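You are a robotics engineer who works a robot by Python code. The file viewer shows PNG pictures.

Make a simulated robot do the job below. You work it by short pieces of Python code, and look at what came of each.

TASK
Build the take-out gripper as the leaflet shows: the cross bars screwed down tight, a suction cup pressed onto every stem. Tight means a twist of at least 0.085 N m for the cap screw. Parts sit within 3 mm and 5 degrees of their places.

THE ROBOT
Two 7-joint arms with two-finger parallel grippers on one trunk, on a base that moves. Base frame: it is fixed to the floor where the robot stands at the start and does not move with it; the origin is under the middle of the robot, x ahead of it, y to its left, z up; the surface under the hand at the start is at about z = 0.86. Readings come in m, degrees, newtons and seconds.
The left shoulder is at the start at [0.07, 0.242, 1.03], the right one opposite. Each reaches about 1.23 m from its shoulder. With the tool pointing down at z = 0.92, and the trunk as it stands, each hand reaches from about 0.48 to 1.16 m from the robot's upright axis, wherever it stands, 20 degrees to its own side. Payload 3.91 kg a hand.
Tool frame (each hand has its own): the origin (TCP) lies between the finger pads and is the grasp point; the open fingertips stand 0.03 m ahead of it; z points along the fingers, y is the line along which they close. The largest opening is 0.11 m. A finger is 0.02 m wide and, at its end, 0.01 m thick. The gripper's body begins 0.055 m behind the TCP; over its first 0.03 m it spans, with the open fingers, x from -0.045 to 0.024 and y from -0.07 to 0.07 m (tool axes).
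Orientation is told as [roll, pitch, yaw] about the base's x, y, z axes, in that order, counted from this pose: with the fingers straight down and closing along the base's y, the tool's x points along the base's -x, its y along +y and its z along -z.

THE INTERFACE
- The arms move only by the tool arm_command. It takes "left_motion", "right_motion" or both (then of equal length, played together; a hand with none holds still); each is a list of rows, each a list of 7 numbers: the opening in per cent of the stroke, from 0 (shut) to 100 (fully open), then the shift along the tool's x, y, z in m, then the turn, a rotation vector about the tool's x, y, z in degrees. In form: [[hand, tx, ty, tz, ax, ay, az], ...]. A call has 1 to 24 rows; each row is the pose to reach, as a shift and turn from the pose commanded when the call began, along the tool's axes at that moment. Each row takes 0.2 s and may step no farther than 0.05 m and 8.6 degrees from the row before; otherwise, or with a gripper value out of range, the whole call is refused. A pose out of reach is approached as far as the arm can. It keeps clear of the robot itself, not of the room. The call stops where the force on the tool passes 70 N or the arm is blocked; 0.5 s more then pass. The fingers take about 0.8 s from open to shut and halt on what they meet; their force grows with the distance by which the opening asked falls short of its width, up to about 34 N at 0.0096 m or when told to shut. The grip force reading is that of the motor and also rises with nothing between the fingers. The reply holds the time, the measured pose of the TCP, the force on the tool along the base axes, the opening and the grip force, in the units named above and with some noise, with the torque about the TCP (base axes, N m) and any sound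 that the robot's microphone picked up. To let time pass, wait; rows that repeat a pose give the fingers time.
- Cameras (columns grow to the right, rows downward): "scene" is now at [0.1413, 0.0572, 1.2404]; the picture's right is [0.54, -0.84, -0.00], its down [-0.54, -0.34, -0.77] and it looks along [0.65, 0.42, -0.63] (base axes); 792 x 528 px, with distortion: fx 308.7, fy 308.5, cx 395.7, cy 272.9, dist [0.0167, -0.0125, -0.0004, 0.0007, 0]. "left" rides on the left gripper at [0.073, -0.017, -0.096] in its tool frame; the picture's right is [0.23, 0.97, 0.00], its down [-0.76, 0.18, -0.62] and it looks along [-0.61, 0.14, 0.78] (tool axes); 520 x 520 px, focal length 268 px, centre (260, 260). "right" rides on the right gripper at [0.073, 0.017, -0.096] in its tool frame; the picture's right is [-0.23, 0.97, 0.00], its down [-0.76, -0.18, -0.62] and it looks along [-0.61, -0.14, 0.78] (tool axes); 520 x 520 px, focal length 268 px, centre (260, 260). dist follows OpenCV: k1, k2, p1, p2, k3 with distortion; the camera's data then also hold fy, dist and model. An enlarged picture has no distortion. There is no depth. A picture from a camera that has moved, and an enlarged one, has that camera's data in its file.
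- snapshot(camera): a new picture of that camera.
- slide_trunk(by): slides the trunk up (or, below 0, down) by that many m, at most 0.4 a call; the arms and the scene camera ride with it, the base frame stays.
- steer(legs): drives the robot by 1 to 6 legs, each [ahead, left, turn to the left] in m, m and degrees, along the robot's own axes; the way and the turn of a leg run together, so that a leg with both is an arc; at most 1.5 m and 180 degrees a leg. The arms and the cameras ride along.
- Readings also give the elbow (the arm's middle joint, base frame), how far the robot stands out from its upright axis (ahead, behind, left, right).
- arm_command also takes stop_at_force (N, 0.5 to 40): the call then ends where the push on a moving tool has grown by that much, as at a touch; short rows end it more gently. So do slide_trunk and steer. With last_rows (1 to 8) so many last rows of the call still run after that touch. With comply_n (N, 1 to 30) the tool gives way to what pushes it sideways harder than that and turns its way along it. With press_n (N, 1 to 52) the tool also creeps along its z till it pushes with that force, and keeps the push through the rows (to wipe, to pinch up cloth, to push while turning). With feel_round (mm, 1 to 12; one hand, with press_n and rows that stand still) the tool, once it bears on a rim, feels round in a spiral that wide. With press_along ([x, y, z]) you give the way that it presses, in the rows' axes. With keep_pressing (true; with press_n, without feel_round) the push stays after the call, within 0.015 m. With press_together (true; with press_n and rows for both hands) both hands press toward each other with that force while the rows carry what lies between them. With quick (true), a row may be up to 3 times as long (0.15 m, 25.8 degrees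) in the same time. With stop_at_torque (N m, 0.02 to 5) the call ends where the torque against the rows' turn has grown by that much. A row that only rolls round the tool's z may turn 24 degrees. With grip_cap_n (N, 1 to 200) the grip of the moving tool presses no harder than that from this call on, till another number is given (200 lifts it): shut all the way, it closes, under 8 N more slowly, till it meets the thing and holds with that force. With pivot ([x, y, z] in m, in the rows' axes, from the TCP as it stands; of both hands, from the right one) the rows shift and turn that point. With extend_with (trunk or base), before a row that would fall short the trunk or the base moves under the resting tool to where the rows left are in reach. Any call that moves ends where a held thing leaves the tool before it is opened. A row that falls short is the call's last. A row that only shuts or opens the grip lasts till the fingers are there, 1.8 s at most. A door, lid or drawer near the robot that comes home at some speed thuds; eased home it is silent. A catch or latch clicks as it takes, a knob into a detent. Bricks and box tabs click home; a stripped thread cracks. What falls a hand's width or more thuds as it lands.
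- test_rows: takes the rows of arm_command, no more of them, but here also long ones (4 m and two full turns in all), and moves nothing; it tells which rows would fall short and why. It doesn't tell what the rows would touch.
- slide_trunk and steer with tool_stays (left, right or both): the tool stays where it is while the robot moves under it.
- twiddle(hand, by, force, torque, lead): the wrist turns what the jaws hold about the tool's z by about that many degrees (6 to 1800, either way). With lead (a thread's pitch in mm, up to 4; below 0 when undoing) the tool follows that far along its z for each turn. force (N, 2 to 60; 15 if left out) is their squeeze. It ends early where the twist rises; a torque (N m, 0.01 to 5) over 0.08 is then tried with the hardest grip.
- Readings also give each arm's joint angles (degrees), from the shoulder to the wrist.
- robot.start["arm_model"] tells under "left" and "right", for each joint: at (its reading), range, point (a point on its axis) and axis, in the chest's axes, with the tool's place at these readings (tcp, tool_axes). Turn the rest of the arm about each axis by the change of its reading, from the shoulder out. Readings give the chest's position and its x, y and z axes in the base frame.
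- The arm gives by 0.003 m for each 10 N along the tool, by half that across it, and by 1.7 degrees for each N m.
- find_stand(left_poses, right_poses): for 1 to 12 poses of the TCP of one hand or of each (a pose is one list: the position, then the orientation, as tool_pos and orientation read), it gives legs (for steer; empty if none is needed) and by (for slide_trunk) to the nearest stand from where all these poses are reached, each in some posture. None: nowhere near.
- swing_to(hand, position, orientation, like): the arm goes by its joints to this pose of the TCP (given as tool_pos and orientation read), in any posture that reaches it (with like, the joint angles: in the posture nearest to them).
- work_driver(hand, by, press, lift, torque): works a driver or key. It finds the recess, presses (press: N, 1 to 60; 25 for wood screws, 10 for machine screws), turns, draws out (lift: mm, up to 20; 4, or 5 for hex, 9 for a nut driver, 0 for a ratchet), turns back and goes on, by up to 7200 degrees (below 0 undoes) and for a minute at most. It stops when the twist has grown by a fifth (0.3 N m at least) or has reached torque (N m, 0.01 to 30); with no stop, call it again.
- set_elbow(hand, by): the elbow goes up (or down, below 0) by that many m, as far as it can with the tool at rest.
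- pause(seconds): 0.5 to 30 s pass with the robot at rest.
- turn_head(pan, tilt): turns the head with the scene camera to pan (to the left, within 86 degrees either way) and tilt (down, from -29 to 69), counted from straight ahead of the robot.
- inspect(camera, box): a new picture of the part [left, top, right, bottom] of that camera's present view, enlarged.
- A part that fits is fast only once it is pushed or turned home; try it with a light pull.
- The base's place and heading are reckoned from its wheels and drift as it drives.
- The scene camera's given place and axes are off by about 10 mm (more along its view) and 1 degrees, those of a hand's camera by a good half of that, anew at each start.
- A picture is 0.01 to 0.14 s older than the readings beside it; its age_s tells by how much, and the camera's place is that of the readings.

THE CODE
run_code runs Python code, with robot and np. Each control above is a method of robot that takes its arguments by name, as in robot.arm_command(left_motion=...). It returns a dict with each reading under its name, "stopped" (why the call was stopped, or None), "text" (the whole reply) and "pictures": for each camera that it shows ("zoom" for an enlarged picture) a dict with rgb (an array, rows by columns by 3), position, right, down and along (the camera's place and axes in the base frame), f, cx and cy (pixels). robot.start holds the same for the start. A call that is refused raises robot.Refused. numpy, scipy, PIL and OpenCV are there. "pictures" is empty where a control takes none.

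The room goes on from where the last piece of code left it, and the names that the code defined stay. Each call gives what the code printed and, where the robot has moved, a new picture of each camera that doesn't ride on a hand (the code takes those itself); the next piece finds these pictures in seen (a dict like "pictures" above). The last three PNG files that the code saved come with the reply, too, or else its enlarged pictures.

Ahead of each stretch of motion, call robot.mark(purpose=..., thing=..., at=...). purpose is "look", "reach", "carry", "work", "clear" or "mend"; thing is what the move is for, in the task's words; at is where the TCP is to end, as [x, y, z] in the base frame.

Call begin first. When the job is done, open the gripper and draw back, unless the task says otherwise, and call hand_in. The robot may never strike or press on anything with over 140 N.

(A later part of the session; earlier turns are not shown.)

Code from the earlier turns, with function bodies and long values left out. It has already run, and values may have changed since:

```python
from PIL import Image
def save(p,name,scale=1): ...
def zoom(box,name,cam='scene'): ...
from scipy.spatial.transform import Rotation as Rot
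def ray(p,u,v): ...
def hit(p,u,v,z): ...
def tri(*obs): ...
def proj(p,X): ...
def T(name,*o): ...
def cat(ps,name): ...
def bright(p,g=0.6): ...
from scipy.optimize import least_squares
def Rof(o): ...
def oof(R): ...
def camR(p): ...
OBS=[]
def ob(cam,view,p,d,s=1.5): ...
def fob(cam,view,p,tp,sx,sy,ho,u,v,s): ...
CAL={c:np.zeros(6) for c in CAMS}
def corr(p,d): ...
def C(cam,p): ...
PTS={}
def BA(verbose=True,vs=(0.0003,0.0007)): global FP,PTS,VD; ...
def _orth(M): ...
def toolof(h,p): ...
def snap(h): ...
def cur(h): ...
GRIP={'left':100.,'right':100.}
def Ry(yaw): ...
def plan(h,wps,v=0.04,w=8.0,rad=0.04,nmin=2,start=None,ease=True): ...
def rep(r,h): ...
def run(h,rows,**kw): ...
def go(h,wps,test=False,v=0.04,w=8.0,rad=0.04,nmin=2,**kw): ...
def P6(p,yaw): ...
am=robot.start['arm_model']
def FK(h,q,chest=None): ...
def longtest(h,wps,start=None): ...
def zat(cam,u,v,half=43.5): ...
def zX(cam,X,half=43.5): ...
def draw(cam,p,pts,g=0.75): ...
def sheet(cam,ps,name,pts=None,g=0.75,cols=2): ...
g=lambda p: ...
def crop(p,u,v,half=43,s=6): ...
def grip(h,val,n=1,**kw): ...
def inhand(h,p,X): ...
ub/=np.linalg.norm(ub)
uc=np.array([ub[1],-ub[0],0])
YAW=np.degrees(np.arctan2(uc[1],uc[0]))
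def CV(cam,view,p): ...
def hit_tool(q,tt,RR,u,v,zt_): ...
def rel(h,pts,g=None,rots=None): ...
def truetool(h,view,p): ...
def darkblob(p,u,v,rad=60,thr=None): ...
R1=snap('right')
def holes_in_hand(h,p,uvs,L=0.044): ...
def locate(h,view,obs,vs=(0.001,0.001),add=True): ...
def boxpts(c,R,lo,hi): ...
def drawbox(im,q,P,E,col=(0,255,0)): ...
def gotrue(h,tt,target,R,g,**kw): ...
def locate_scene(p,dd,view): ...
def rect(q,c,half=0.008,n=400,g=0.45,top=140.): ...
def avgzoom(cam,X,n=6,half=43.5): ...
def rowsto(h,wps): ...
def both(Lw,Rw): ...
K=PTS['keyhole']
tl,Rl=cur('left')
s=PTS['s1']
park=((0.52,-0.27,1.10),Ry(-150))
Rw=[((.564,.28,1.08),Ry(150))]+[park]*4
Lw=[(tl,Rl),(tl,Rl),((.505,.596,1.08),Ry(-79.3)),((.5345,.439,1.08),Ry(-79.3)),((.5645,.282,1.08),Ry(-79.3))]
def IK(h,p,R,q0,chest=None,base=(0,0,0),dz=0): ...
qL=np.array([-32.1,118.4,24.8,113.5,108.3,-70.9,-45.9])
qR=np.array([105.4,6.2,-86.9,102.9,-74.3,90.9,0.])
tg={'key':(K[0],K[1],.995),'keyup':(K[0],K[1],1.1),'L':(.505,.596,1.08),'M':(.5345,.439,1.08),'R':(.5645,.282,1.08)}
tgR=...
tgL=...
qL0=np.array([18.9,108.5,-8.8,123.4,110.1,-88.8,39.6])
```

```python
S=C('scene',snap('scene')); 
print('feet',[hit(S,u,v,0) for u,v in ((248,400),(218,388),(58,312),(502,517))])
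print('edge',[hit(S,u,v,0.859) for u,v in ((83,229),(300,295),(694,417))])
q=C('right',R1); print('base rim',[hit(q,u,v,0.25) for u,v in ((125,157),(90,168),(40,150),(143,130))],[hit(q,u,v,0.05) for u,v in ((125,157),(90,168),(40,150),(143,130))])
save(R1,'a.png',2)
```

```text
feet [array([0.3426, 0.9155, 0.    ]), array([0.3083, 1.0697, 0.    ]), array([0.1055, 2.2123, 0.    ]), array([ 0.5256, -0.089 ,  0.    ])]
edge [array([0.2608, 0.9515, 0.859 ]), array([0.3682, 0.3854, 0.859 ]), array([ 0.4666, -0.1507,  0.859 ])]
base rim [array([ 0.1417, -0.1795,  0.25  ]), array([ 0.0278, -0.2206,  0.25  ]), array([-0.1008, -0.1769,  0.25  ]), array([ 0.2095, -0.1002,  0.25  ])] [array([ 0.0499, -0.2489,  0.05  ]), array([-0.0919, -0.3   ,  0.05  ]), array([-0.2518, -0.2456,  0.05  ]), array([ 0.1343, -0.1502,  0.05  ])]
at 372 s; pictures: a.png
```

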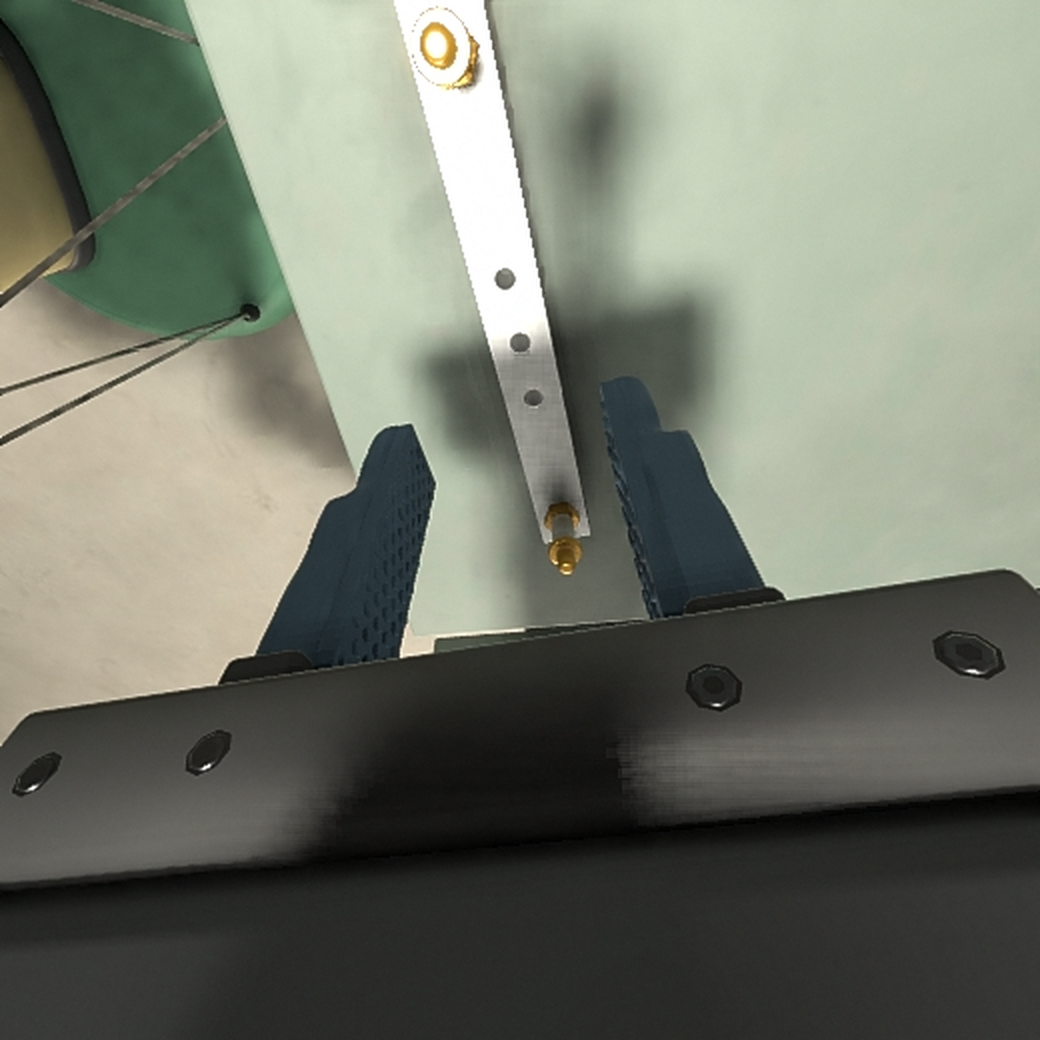

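```python
t,R=cur('right'); s=PTS['s1']; RK=Ry(YAW-90)
robot.mark(purpose='clear',thing='cap screw',at=[float(x) for x in t+[0,0,.08]])
r=grip('right',17)
robot.mark(purpose='reach',thing='cap screw',at=[float(s[0]),float(s[1]),.9215])
r=go('right',[(t+[0,0,0.085],Ry(150),19),((s[0],s[1],1.06),Ry(-95),22),((s[0],s[1],.958),RK,22)],v=0.04,w=8.3,rad=0.04)
R32=snap('right'); za=zX('right',PTS['s1']); zb=zX('right',PTS['kNL']); zc=zX('right',PTS['kFL'])
sheet('right',[R32,za,zb,zc],'a.png',pts=[PTS[n] for n in PTS if n.startswith(('s1','k','leaf'))])
zs=zoom([385,195,435,228],'b.png')
```

```text
right t 373.5 stop: None | cam-tcp [0.5659 0.2819 0.9791] [  0.3   -0.31 136.35] | read [0.5645, 0.2829, 0.9814] [0.3, -0.4, 136.4] F [0.0, -0.2, -0.4] T [0.01, 0.0, 0.01] w 0.0183 gf 0.1 J [120.4, 0.7, -102.7, 99.9, -60.9, 74.0, 135.3]
    right joints allow a turn about the tool's z of: [60.0, -310.0]
right t 377.9 stop: None | cam-tcp [0.7508 0.1964 0.9598] [ -0.15   0.62 -79.18] | read [0.7507, 0.1963, 0.9609] [0.0, 0.6, -79.3] F [-0.4, 0.0, 0.6] T [0.02, -0.03, 0.01] w 0.023 gf 0.1 J [101.2, 9.0, -90.2, 86.3, -79.1, 91.5, -23.3]
    right joints allow a turn about the tool's z of: [200.0, -140.0]
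b.png 14.61 times; it has an f, cx and cy of its own (524, 792, 3)
at 378 s; pictures: scene, a.png, b.png
```

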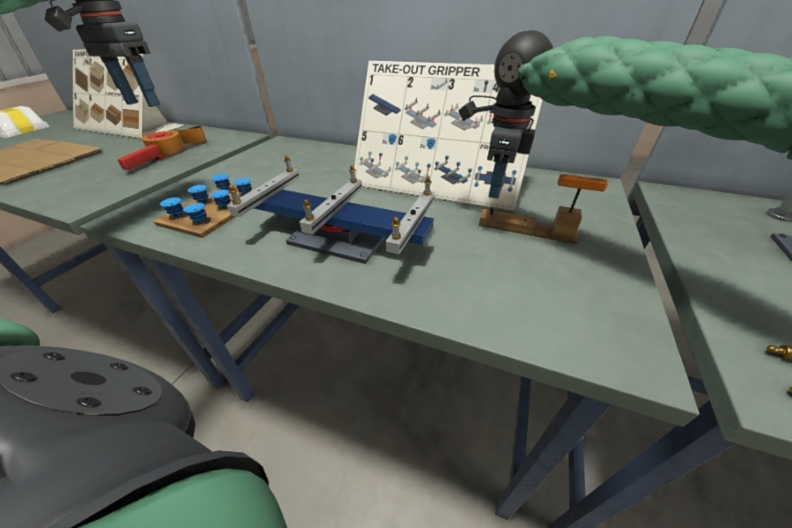

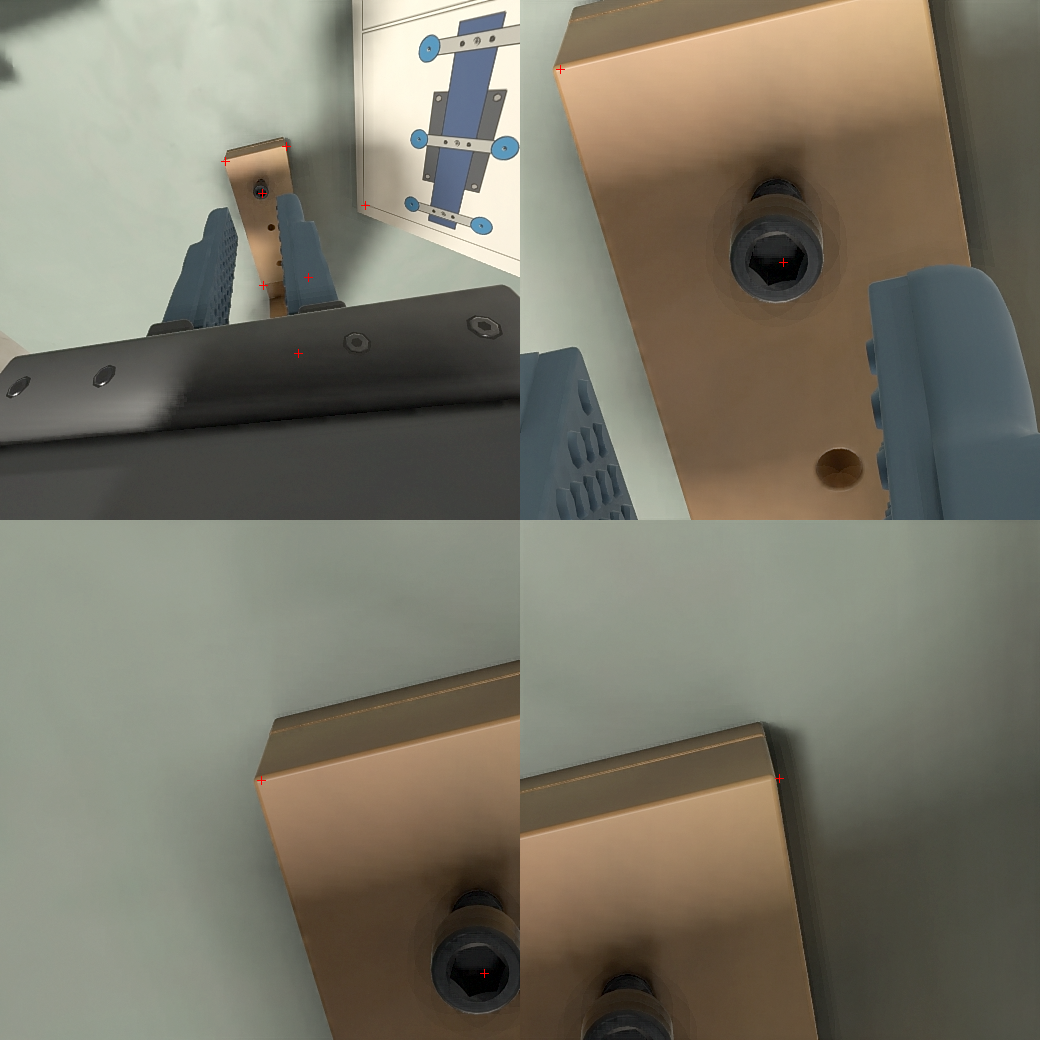

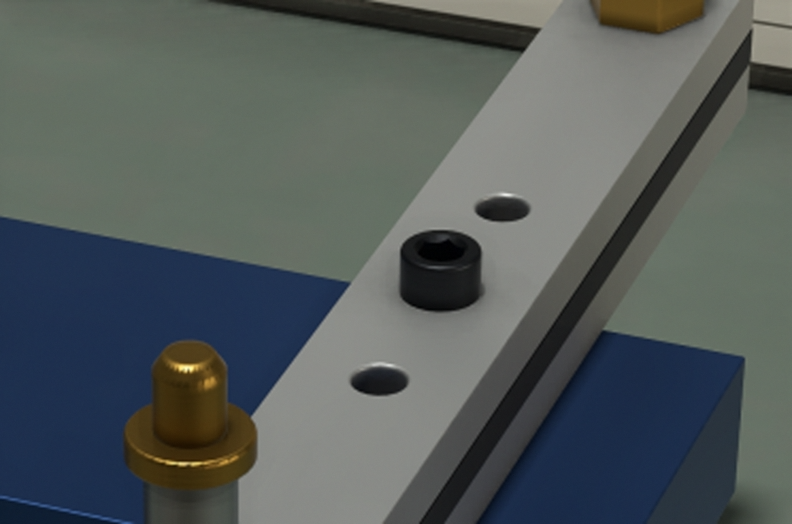

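```python
tt,RR=locate('right','r32',[(za,dict(s1=(257,260))),(zb,dict(kNL=(255,261))),(zc,dict(kFL=(256,256)))])
print('s1 in tool',1000*RR.T@(PTS['s1']-tt))
tgt=PTS['s1']+[0,0,.0252]; lat=(tgt-tt)*[1,1,0]
Rm=RR@Rot.from_rotvec(Rot.from_matrix(RR.T@RK).as_rotvec()*0.6).as_matrix()
r=gotrue('right',tt,tgt-0.3*lat+[0,0,.0007],Rm,19,v=0.010)
R33=snap('right'); za=zX('right',PTS['s1']); zb=zX('right',PTS['kNL']); zc=zX('right',PTS['kFL'])
sheet('right',[R33,za,zb,zc],'a.png',pts=[PTS[n] for n in PTS if n.startswith(('s1','k','leaf'))])
```

```text
locate r32 res [ 0.6  1.2  0.8 -1.7 -1.2  0.4] true-cam [ 0.5  -0.24 -0.36] [0.7512 0.1961 0.9594] [ -0.15   0.62 -79.19]
s1 in tool [-1.5452  2.2592 63.2312]
right t 379.4 stop: None | cam-tcp [0.7554 0.195  0.9213] [  0.26   0.39 -79.31] | read [0.7558, 0.1954, 0.9215] [0.2, 0.2, -79.3] F [-0.3, 0.1, -0.1] T [-0.01, 0.02, 0.0] w 0.0212 gf 0.0 J [99.2, 9.2, -91.7, 86.8, -81.4, 89.5, -23.2]
    right joints allow a turn about the tool's z of: [200.0, -140.0]
at 379 s; pictures: scene, a.png
```

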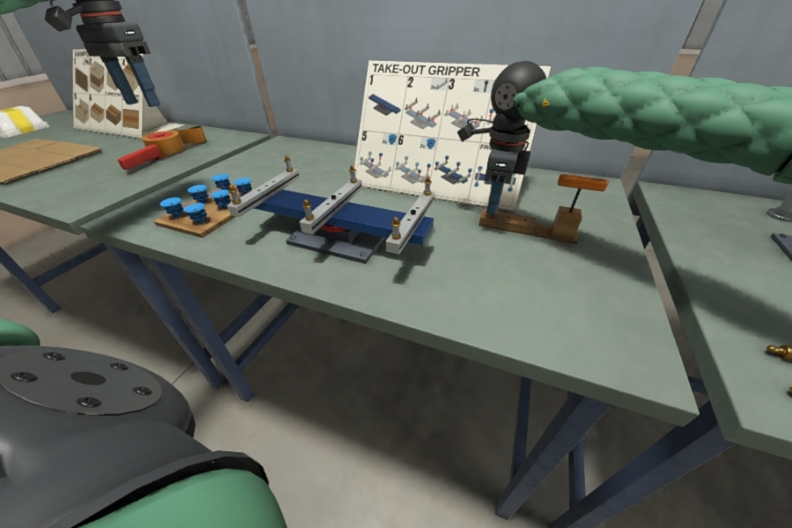

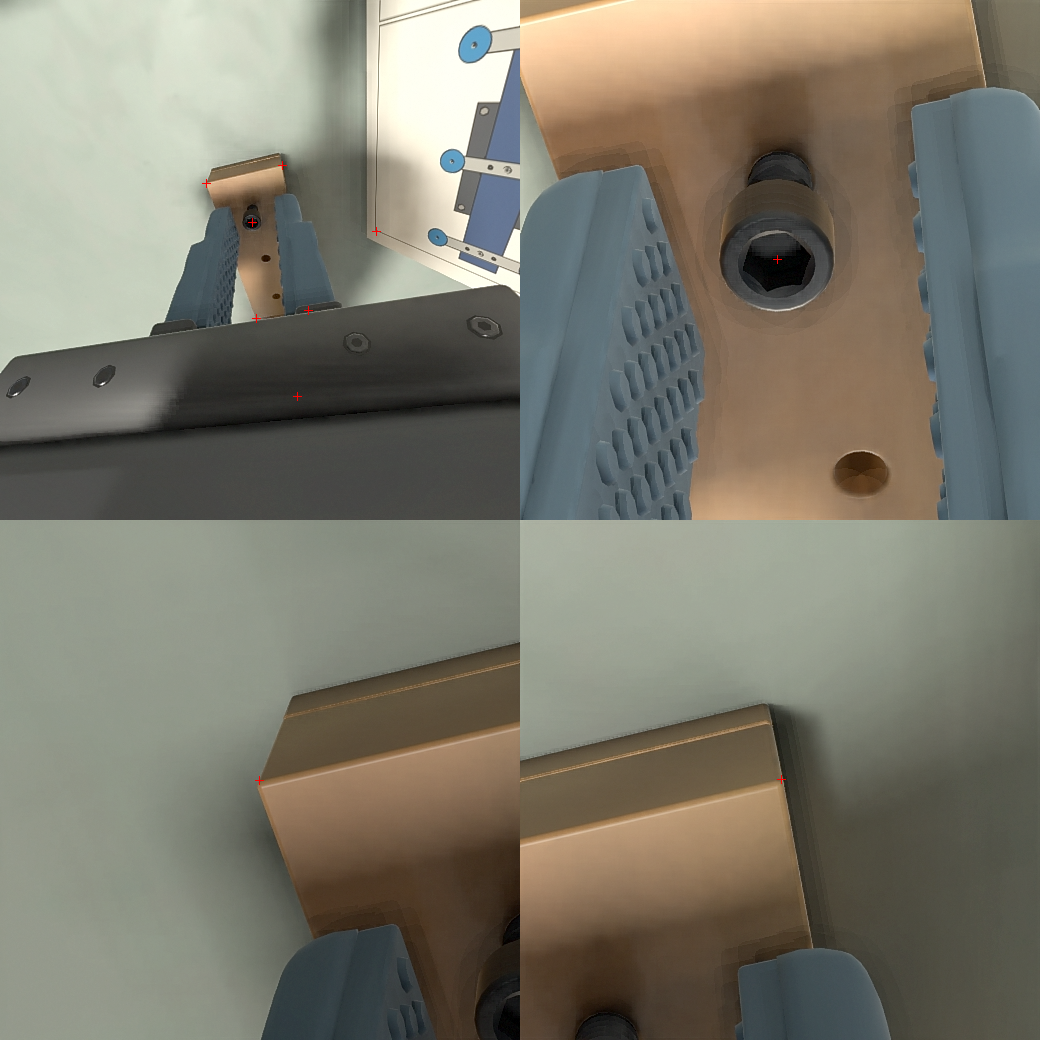

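```python
tt,RR=locate('right','r33',[(za,dict(s1=(257,263))),(zb,dict(kNL=(259,264))),(zc,dict(kFL=(262,261)))]); e=RR.T@(PTS['s1']-tt); print(e*1000)
d=[float(e[0]*.6),float(e[1]*.65),float((e[2]-.025)*.8)]
r=run('right',[[17]+d+[0,0,0],[14]+d+[0,0,0],[0]+d+[0,0,0]])
t,R=cur('right')
robot.mark(purpose='carry',thing='cap screw',at=[float(x) for x in PTS['bLh2']+[0,0,.036]])
if 0.006<r['right_width']<0.011:
    r=go('right',[(t+[0,0,0.03],R,0),(t+[0,0,0.15],R,0),((0.60,0.33,1.08),RK,0)],v=0.04,rad=[0.005,0.06])
    r=robot.steer(legs=[[-0.02,0.18,0]]); rep(r,'right'); print(r['robot x, y, heading'])
R34=snap('right'); tt,RR=toolof('right',R34)
sheet('right',[R34,zX('right',tt+RR@[0,0,.035])],'a.png',pts=[PTS[n] for n in PTS if n.startswith(('bM','bL','bolt','cL'))]+[tt+RR@[0,0,.054],tt+RR@[0,0,.025]])
```

```text
locate r33 res [ 0.6 -0.1 -0.3 -0.6 -0.3  0.7] true-cam [-0.01  0.15 -0.31] [0.7554 0.1952 0.921 ] [  0.26   0.39 -79.32]
[ 0.6919 -1.9514 24.8642]
right t 380.5 stop: None | cam-tcp [0.7539 0.1958 0.9203] [  0.21   0.39 -79.31] | read [0.753, 0.1956, 0.9209] [0.2, 0.1, -79.3] F [1.7, 0.3, 0.3] T [0.0, -0.08, 0.03] w 0.0087 gf 33.9 J [99.2, 9.2, -91.7, 87.2, -81.4, 89.5, -22.9]
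    right joints allow a turn about the tool's z of: [200.0, -140.0]
right t 383.0 stop: None | cam-tcp [0.5993 0.3282 1.0818] [ -0.1   -0.4  -79.39] | read [0.5996, 0.329, 1.0822] [-0.1, -0.3, -79.6] F [-0.2, 0.6, -1.3] T [0.03, 0.06, 0.0] w 0.0087 gf 33.5 J [110.2, -3.3, -83.7, 86.5, -70.5, 96.1, -8.6]
    right joints allow a turn about the tool's z of: [210.0, -160.0]
right t 385.4 stop: None | cam-tcp [0.5803 0.5092 1.0805] [ -0.13  -0.44 -79.3 ] | read [0.5793, 0.5087, 1.082] [-0.1, -0.4, -79.5] F [0.5, 0.3, -0.5] T [-0.02, -0.02, -0.02] w 0.0087 gf 34.4 J [110.2, -3.4, -83.7, 86.3, -70.5, 96.2, -8.7]
[-0.0223, 0.1767, -0.3]
at 385 s; pictures: scene, a.png
```

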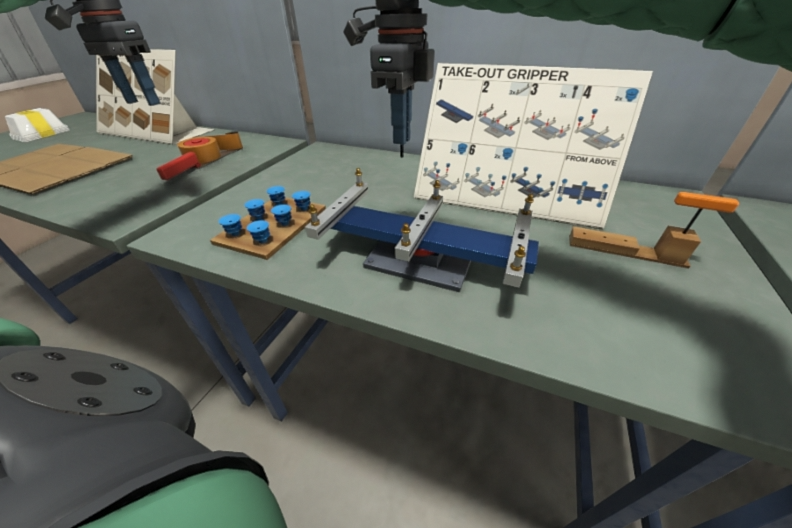

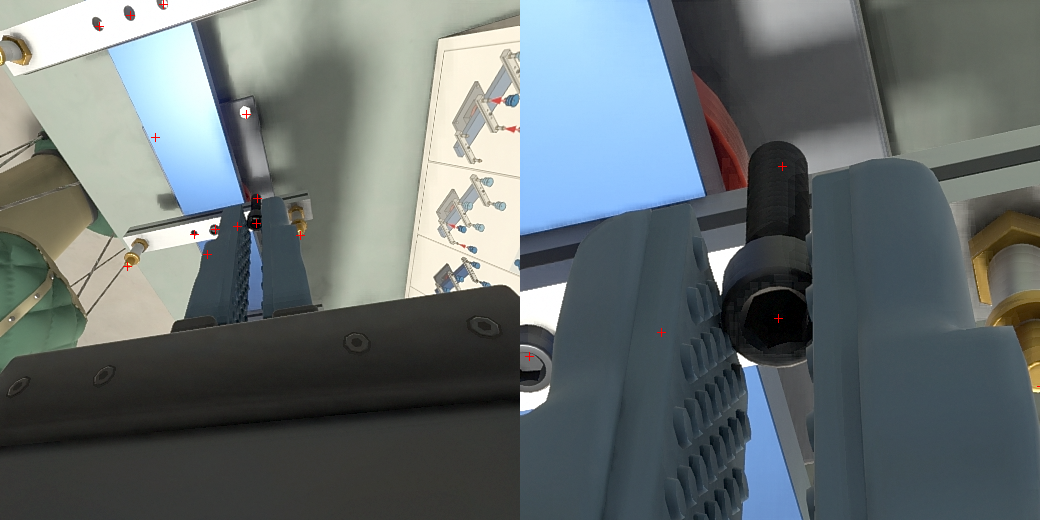

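```python
topL=PTS['bLh2']
r=go('right',[(topL+[0,0,.115],RK,0),(topL+[0,0,.054+.014],RK,0)],v=0.03,rad=0.035)
R35=snap('right'); tt,RR=toolof('right',R35); za=zX('right',tt+RR@[0,0,.05]); zb=zX('right',PTS['bLsN']); zc=zX('right',PTS['bLsF']); zd=zX('right',PTS['bLh1'])
ze=zX('right',PTS['cLN']); zf=zX('right',PTS['cLF'])
sheet('right',[za,zb,zc,zd,ze,zf],'a.png',pts=[PTS[n] for n in PTS if n.startswith(('bM','bL','bolt','cL'))]+[tt+RR@[0,0,.054],tt+RR@[0,0,.025]],cols=3)
zs=zoom([295,160,385,240],'b.png'); save(R35,'c.png')
```

```text
right t 387.2 stop: None | cam-tcp [0.5054 0.5982 1.0163] [  0.12   0.09 -79.42] | read [0.5048, 0.5974, 1.0181] [0.1, -0.1, -79.4] F [0.3, -1.0, 0.3] T [-0.01, 0.0, 0.02] w 0.0087 gf 33.7 J [108.3, -12.5, -85.8, 85.9, -72.7, 91.1, -1.4]
    right joints allow a turn about the tool's z of: [190.0, -170.0]
b.png 6.56 times; it has an f, cx and cy of its own (524, 792, 3)
at 387 s; pictures: scene, a.png, b.png, c.png
```

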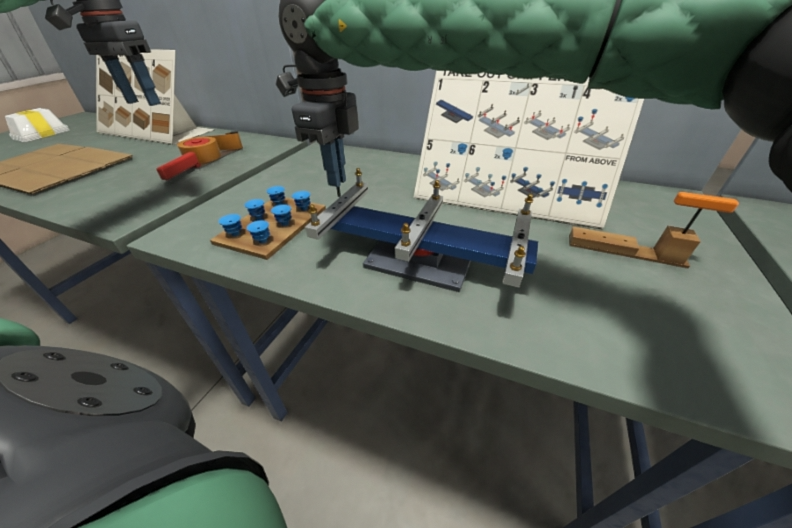

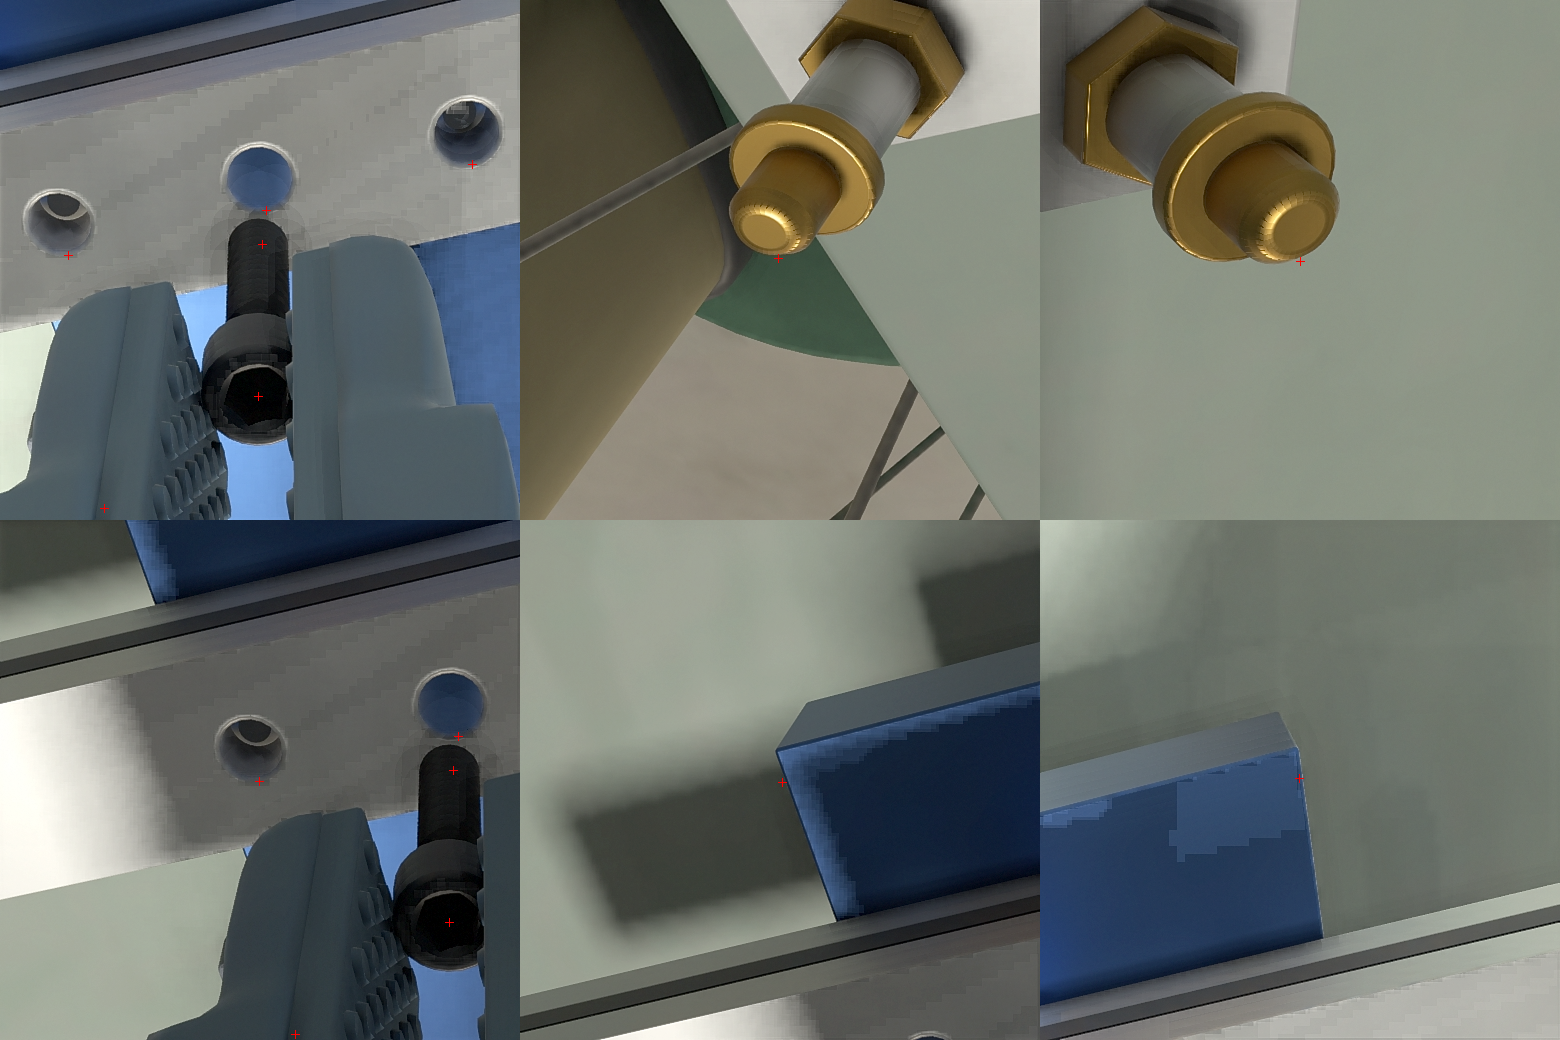

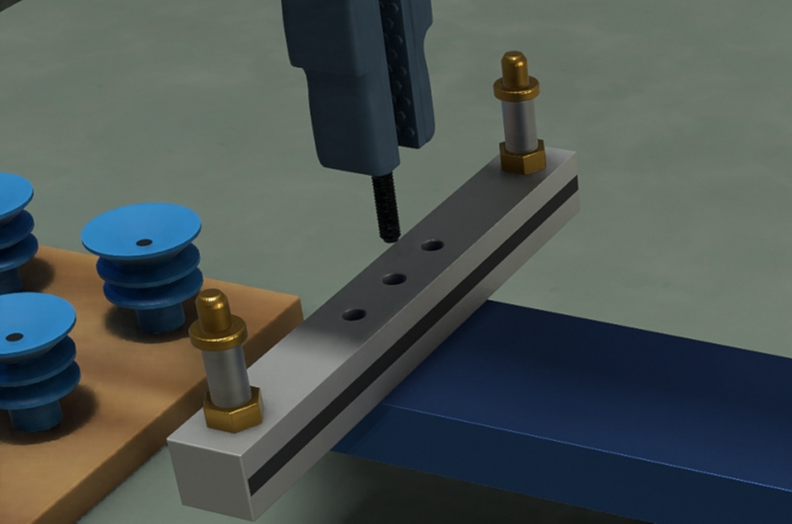

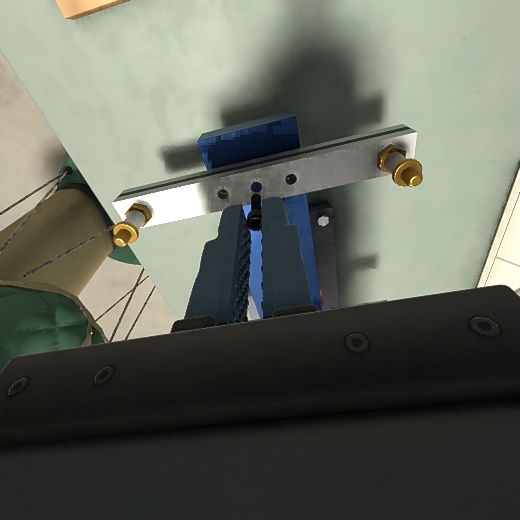

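```python
zsR=zoom([480,190,570,295],'a.png'); zsK=zoom([560,180,750,280],'b.png'); zsM=zoom([380,170,470,295],'c.png')
Image.fromarray(draw('scene',zsR,list(PTS.values()))).save('a.png');Image.fromarray(draw('scene',zsK,list(PTS.values()))).save('b.png');Image.fromarray(draw('scene',zsM,list(PTS.values()))).save('c.png')
```

```text
a.png 5.00 times; it has an f, cx and cy of its own (524, 792, 3)
b.png 4.16 times; it has an f, cx and cy of its own (524, 792, 3)
c.png 4.19 times; it has an f, cx and cy of its own (524, 792, 3)
at 387 s; pictures: a.png, b.png, c.png
```

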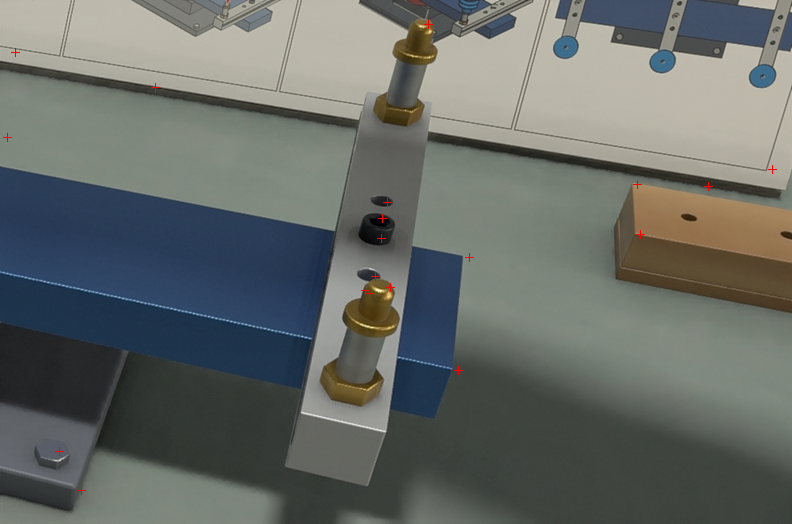

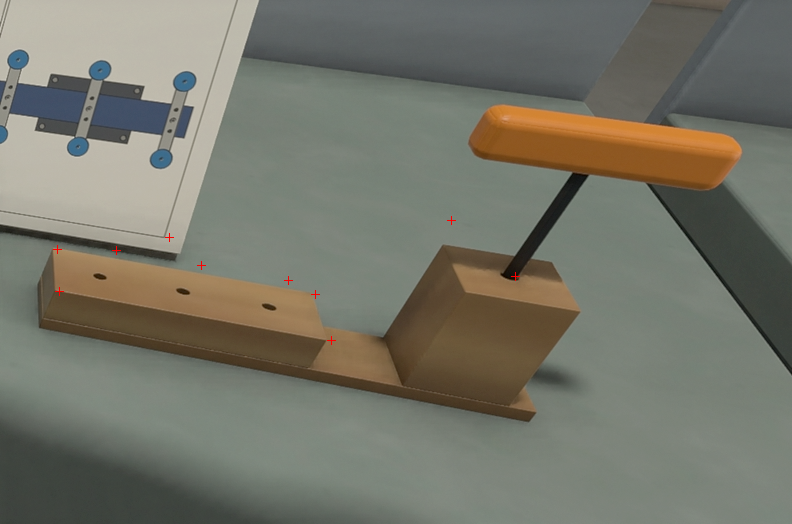

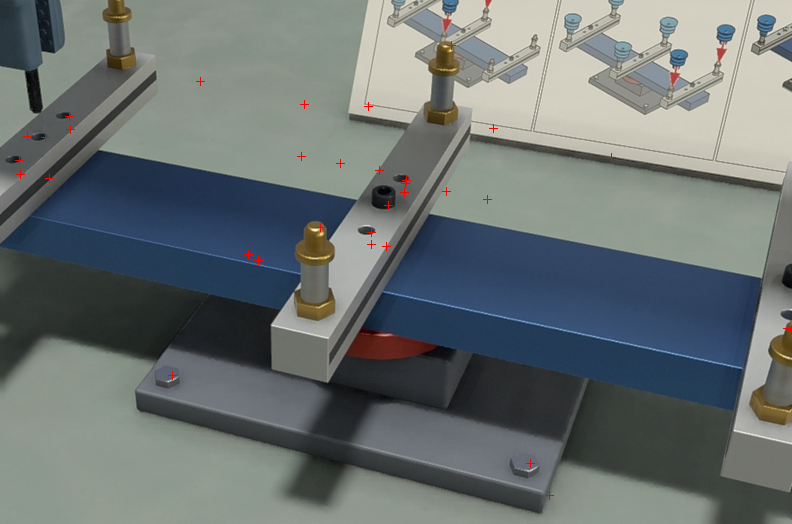

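```python
so=[(zs,dict(bLh1=(354,315),bLh2=(394,279),bLh3=(432,245),bLsN=(211,293),bLsF=(513,54),cup5=(144,242.5),cup3=(14,337))),
    (zsR,dict(cRF=(463,256),cRN=(452,368),kNL=(636,234),kFL=(632,184),bolt1=(51,451),bRh3=(381,201))),
    (zsK,dict(keyhole=(509,276),kNR=(327,340),kFR=(311,294))),(zsM,dict(bolt2=(167,374.5),bMh1=(366.5,230.5),bMh3=(401,178)))]
ho=[(za,dict(bLh1=(59.5,222),bLh2=(259,177),bLh3=(466,131))),(ze,dict(cLN=(256,231))),(zf,dict(cLF=(258,227))),(zb,dict(bLsN=(245,231))),(zc,dict(bLsF=(258,227)))]
c0=PTS['hM'].copy()
def Tm(x,X): return Rot.from_euler('z',x[2]).apply(X-c0)+c0+[x[0],x[1],0]
def res(x):
    r=[]
    for cam,oo,d in (('scene',so,x[3:9]),('right',ho,x[9:15])):
        r+=[(proj(corr(p,CAL[cam]+d),Tm(x,PTS[n]))-uv)/2 for p,dd in oo for n,uv in dd.items()]
    return np.concatenate(r+[x[3:]/.001])
sol=least_squares(res,np.zeros(15),x_scale=.001); x=sol.x; print(x[:2]*1000,np.degrees(x[2]),x[3:]*1000); print((res(x)[:-12]*2).round(1))
PTS_old=dict(PTS); PTS={n:Tm(x,X) for n,X in PTS.items()}; OBS_old=list(OBS); OBS.clear()
YAW+=np.degrees(x[2]); ub=Rot.from_euler('z',x[2]).apply(ub); uc=Rot.from_euler('z',x[2]).apply(uc); RK=Ry(YAW-90); Rt=Ry(YAW)
VD['s6']=x[3:9]; VD['r35']=x[9:15]
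tt,RR=truetool('right','r35',R35)
tip,e=tri((CV('right','r35',za),258.5,245),(CV('scene','s6',zs),390,234)); tipT=RR.T@(tip-tt); print('tip',e,'in tool',1000*tipT,'to hole',1000*(tip-PTS['bLh2']))
print('head',1000*hit_tool(CV('right','r35',za),tt,RR,258,396,tipT[2]-.0288))
```

```text
[-0.978   2.2012] -0.07384861197596994 [-0.3044  0.1062  0.7465  0.1045  0.4234  0.236  -0.242   1.0046 -0.3936 -0.6619  0.215  -0.5496]
[ 0.8 -1.2  1.  -0.4  0.8  0.2 -0.6  0.5  0.5  0.2  0.1 -0.1  0.6 -0.2 -0.6  0.3 -1.3  1.7 -1.4  0.   0.2 -0.5  1.  -0.8 -0.8  0.2  2.  -0.5 -0.3  0.1  0.3
 -0.7 -0.4  0.  -1.9  0.3 -0.8  0.9  1.2  3.6  1.2  4.   1.1  3.1 -1.9  0.  -3.7 -1.9  0.4 -4.2  1.3 -2.9]
tip [0.0, 0.0] in tool [-0.0561 -0.3902 54.1248] to hole [-0.0963 -0.6308 13.8486]
head [-0.1856 -0.0655 25.3248]
at 387 s; pictures: none, as the robot has not moved
```

```python
e=tip-PTS['bLh2']; dz=-(e[2]-0.0055)
r=run('right',rel('right',[(-e[0]*.5,-e[1]*.5,dz*.4),(-e[0]*.8,-e[1]*.8,dz*.8),(-e[0]*.8,-e[1]*.8,dz)]))
R36=snap('right'); za=zX('right',PTS['bLh2']); ze=zX('right',PTS['cLN']); zf=zX('right',PTS['cLF'])
sheet('right',[za,ze,zf],'a.png',pts=[PTS[n] for n in PTS if n.startswith(('bL','cL'))],cols=3)
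zs=zoom([310,175,370,225],'b.png')
```

```text
right t 388.4 stop: None | cam-tcp [0.5062 0.5984 1.01  ] [  0.07   0.07 -79.29] | read [0.5063, 0.5972, 1.0102] [0.1, -0.1, -79.4] F [0.6, 0.4, -0.6] T [0.02, -0.02, -0.03] w 0.0087 gf 33.5 J [107.9, -12.5, -86.2, 86.0, -73.1, 90.7, -1.4]
    right joints allow a turn about the tool's z of: [190.0, -170.0]
b.png 10.49 times; it has an f, cx and cy of its own (524, 792, 3)
at 388 s; pictures: scene, a.png, b.png
```

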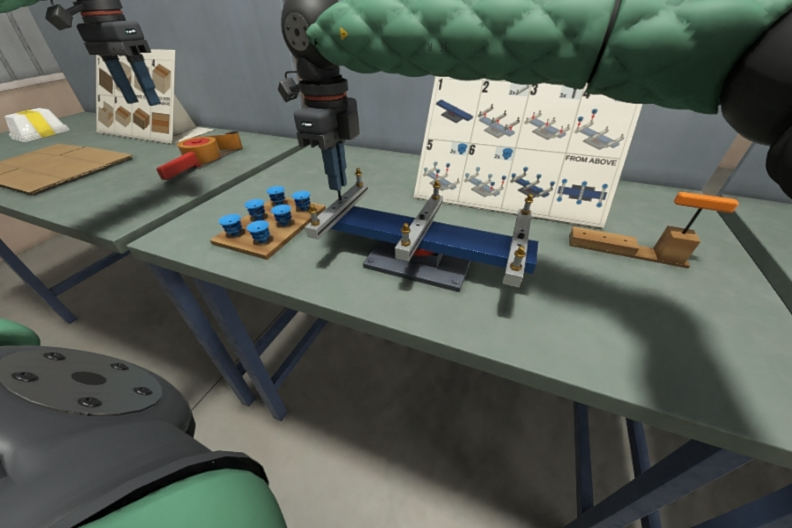

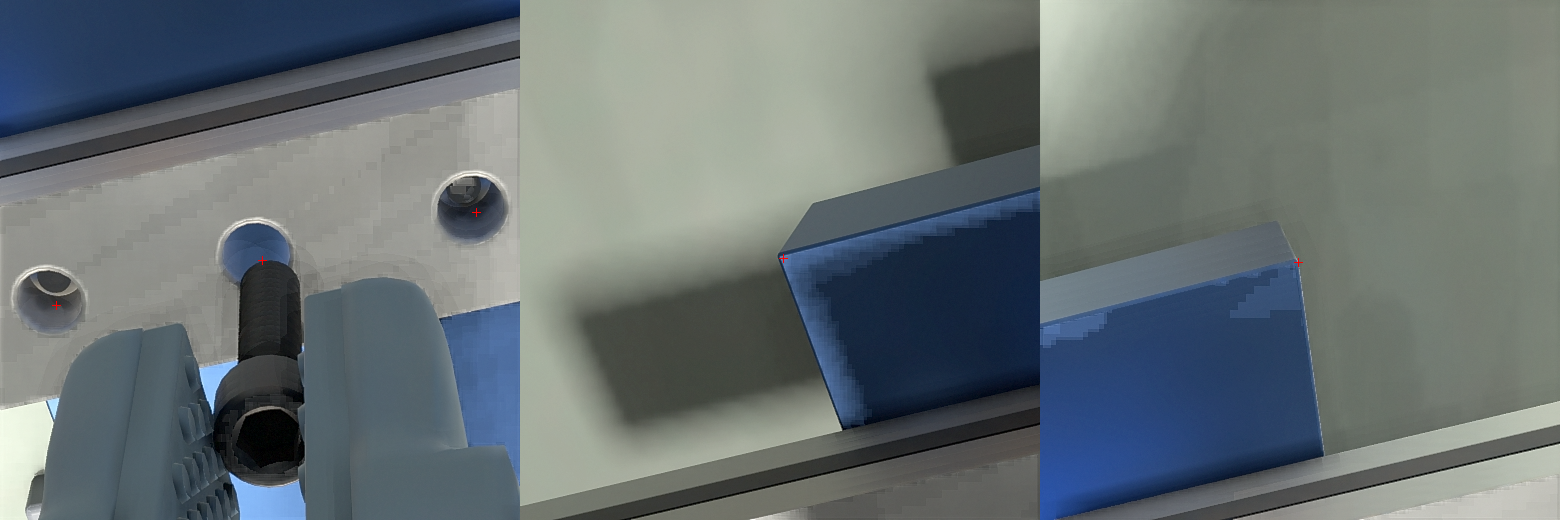

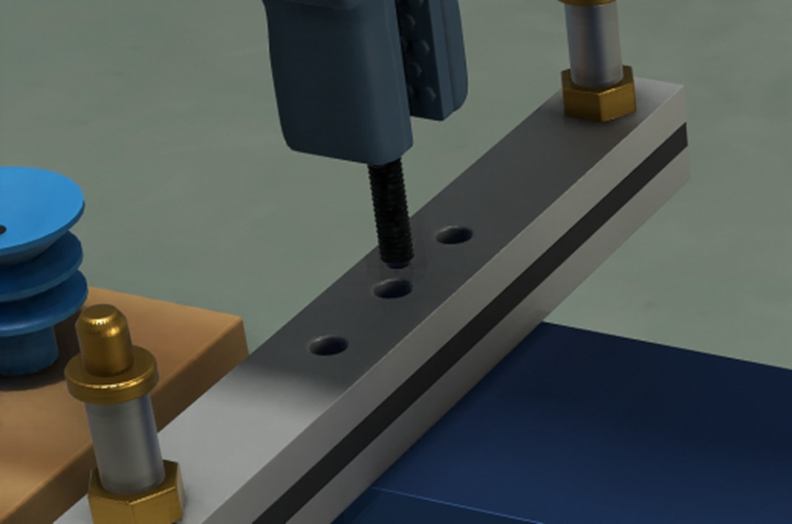

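```python
tt,RR=locate('right','r36',[(za,dict(bLh1=(50,300.5),bLh2=(255.5,254.5),bLh3=(470,207)))],add=False)
q=locate_scene(zs,dict(bLh1=(327.5,345.5),bLh2=(391.5,288),bLh3=(453.5,235)),'s7')
tip,er=tri((CV('right','r36',za),270.5,287),(q,396.5,255)); e=tip-PTS['bLh2']; print('tip err',e*1000,er,'via tipT',1000*(tt+RR@tipT-PTS['bLh2']))
zs_=[-.002,-.0045,-.008,-.012,-.016,-.020,-.0225,-.024,-.0255,-.027]
r=run('right',rel('right',[(-e[0]*.75,-e[1]*.75,z_) for z_ in zs_]),stop_at_force=5)
t2,R2_=cur('right'); print('tip',1000*(t2+(tt-toolof('right',R36)[0])+R2_@tipT-PTS['bLh2']))
R37=snap('right'); za=zX('right',PTS['bLh2']); ze=zX('right',PTS['cLN']); zf=zX('right',PTS['cLF'])
sheet('right',[za,ze,zf],'a.png',pts=[PTS[n] for n in PTS if n.startswith(('bL','cL'))],cols=3)
zs=zoom([310,175,370,225],'b.png')
```

```text
locate r36 res [-0.1 -0.5  0.5  0.3 -0.2  0.3] true-cam [ 0.58 -0.56  0.02] [0.5067 0.5978 1.01  ] [  0.07   0.07 -79.29]
scene res [ 0.3 -0.7  0.6  0.5 -0.8  0.2]
tip err [ 1.5101 -0.7287  6.0052] [0.0, 0.0] via tipT [ 1.4989 -0.4427  6.5218]
right t 390.6 stop: None | cam-tcp [0.5047 0.5978 0.9862] [  0.24   0.09 -79.32] | read [0.5039, 0.5968, 0.9856] [0.2, 0.0, -79.4] F [2.8, 0.2, 4.2] T [-0.03, -0.07, 0.01] w 0.0088 gf 34.0 J [106.7, -12.5, -87.6, 87.2, -74.3, 89.2, -0.7]
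    right joints allow a turn about the tool's z of: [180.0, -170.0]
tip [  0.187   -0.9225 -17.2441]
b.png 10.49 times; it has an f, cx and cy of its own (524, 792, 3)
at 391 s; pictures: scene, a.png, b.png
```

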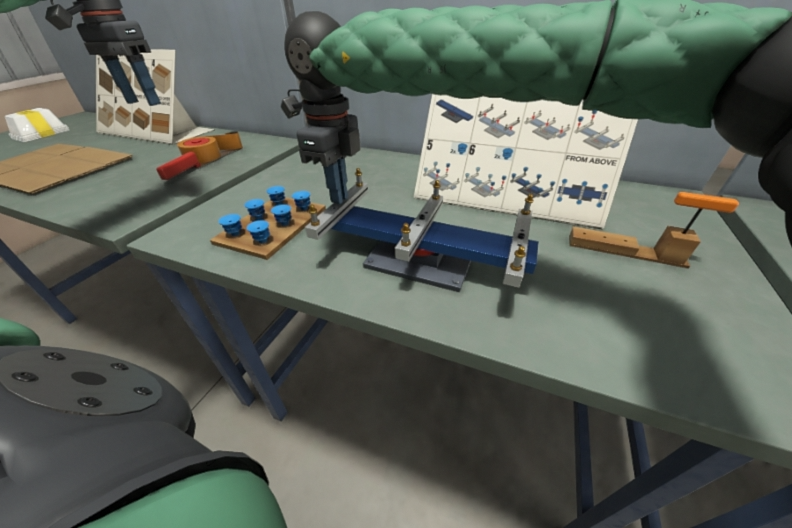

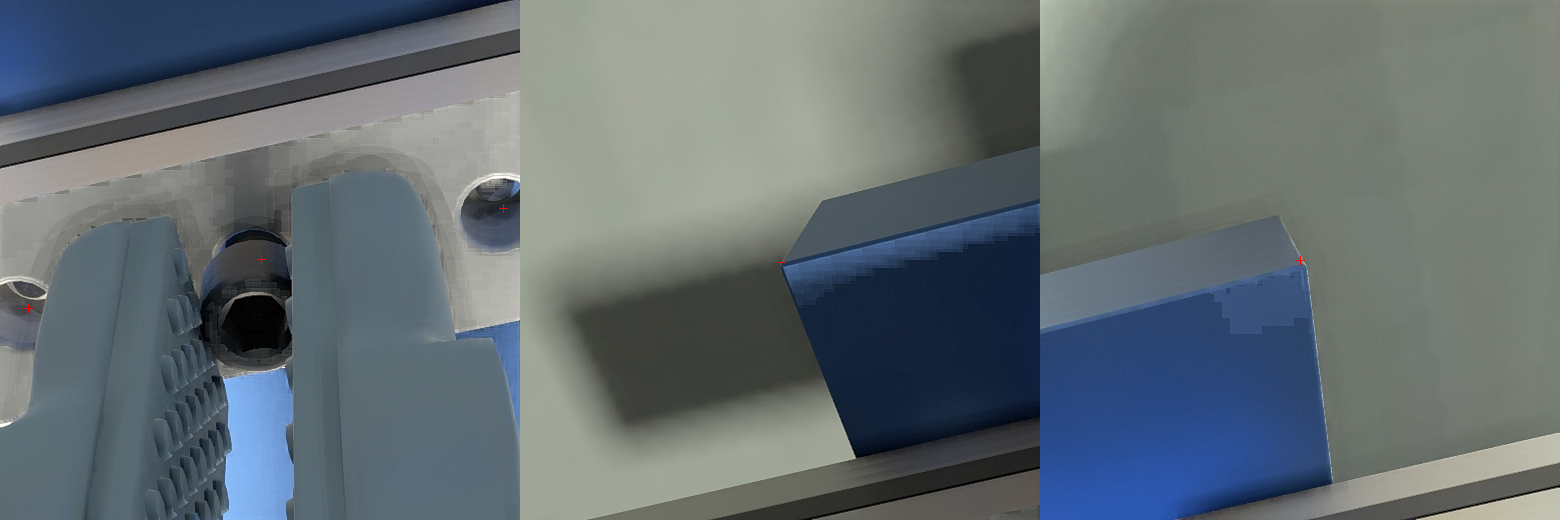

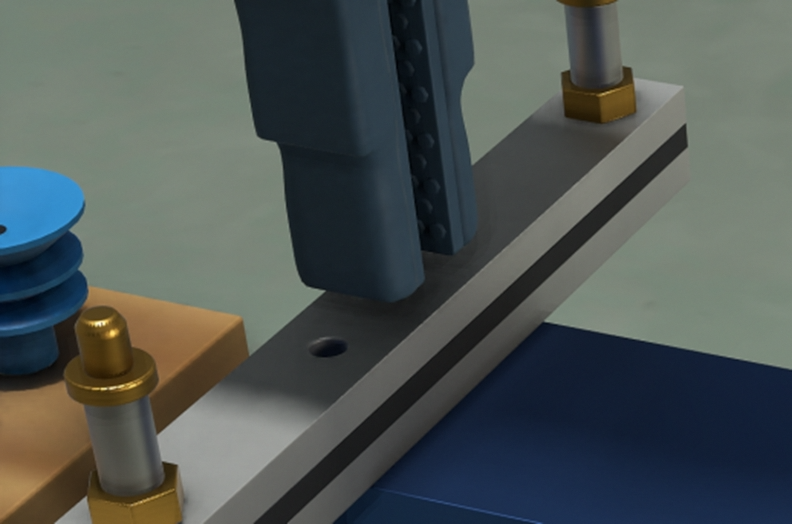

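```python
robot.mark(purpose='work',thing='cap screw',at=[float(x) for x in PTS['bLh2']+[0,0,.032]])
r=robot.twiddle(hand='right',by=1800,force=15,torque=0.06,lead=0.8); rep(r,'right')
GRIP['right']=r['right_width']/0.11*100
R38=snap('right'); tt,RR=toolof('right',R38); za=zX('right',tt+RR@[0,0,.03]); sheet('right',[R38,za],'a.png',pts=[PTS[n] for n in PTS if n.startswith(('bL','bolt'))])
zs=zoom([310,175,370,225],'b.png')
```

```text
right t 455.5 stop: None | cam-tcp [0.5052 0.5981 0.9808] [  0.9    0.53 118.84] | read [0.5043, 0.5976, 0.9812] [0.7, 0.3, 118.9] F [-0.6, 0.5, -0.5] T [-0.03, -0.02, 0.0] w 0.0167 gf 0.1 J [118.9, -13.5, -98.8, 86.6, -60.2, 77.7, 155.6]
    fingers rolled: 1240.0 / strokes: 8
b.png 10.49 times; it has an f, cx and cy of its own (524, 792, 3)
at 456 s; pictures: scene, a.png, b.png
```

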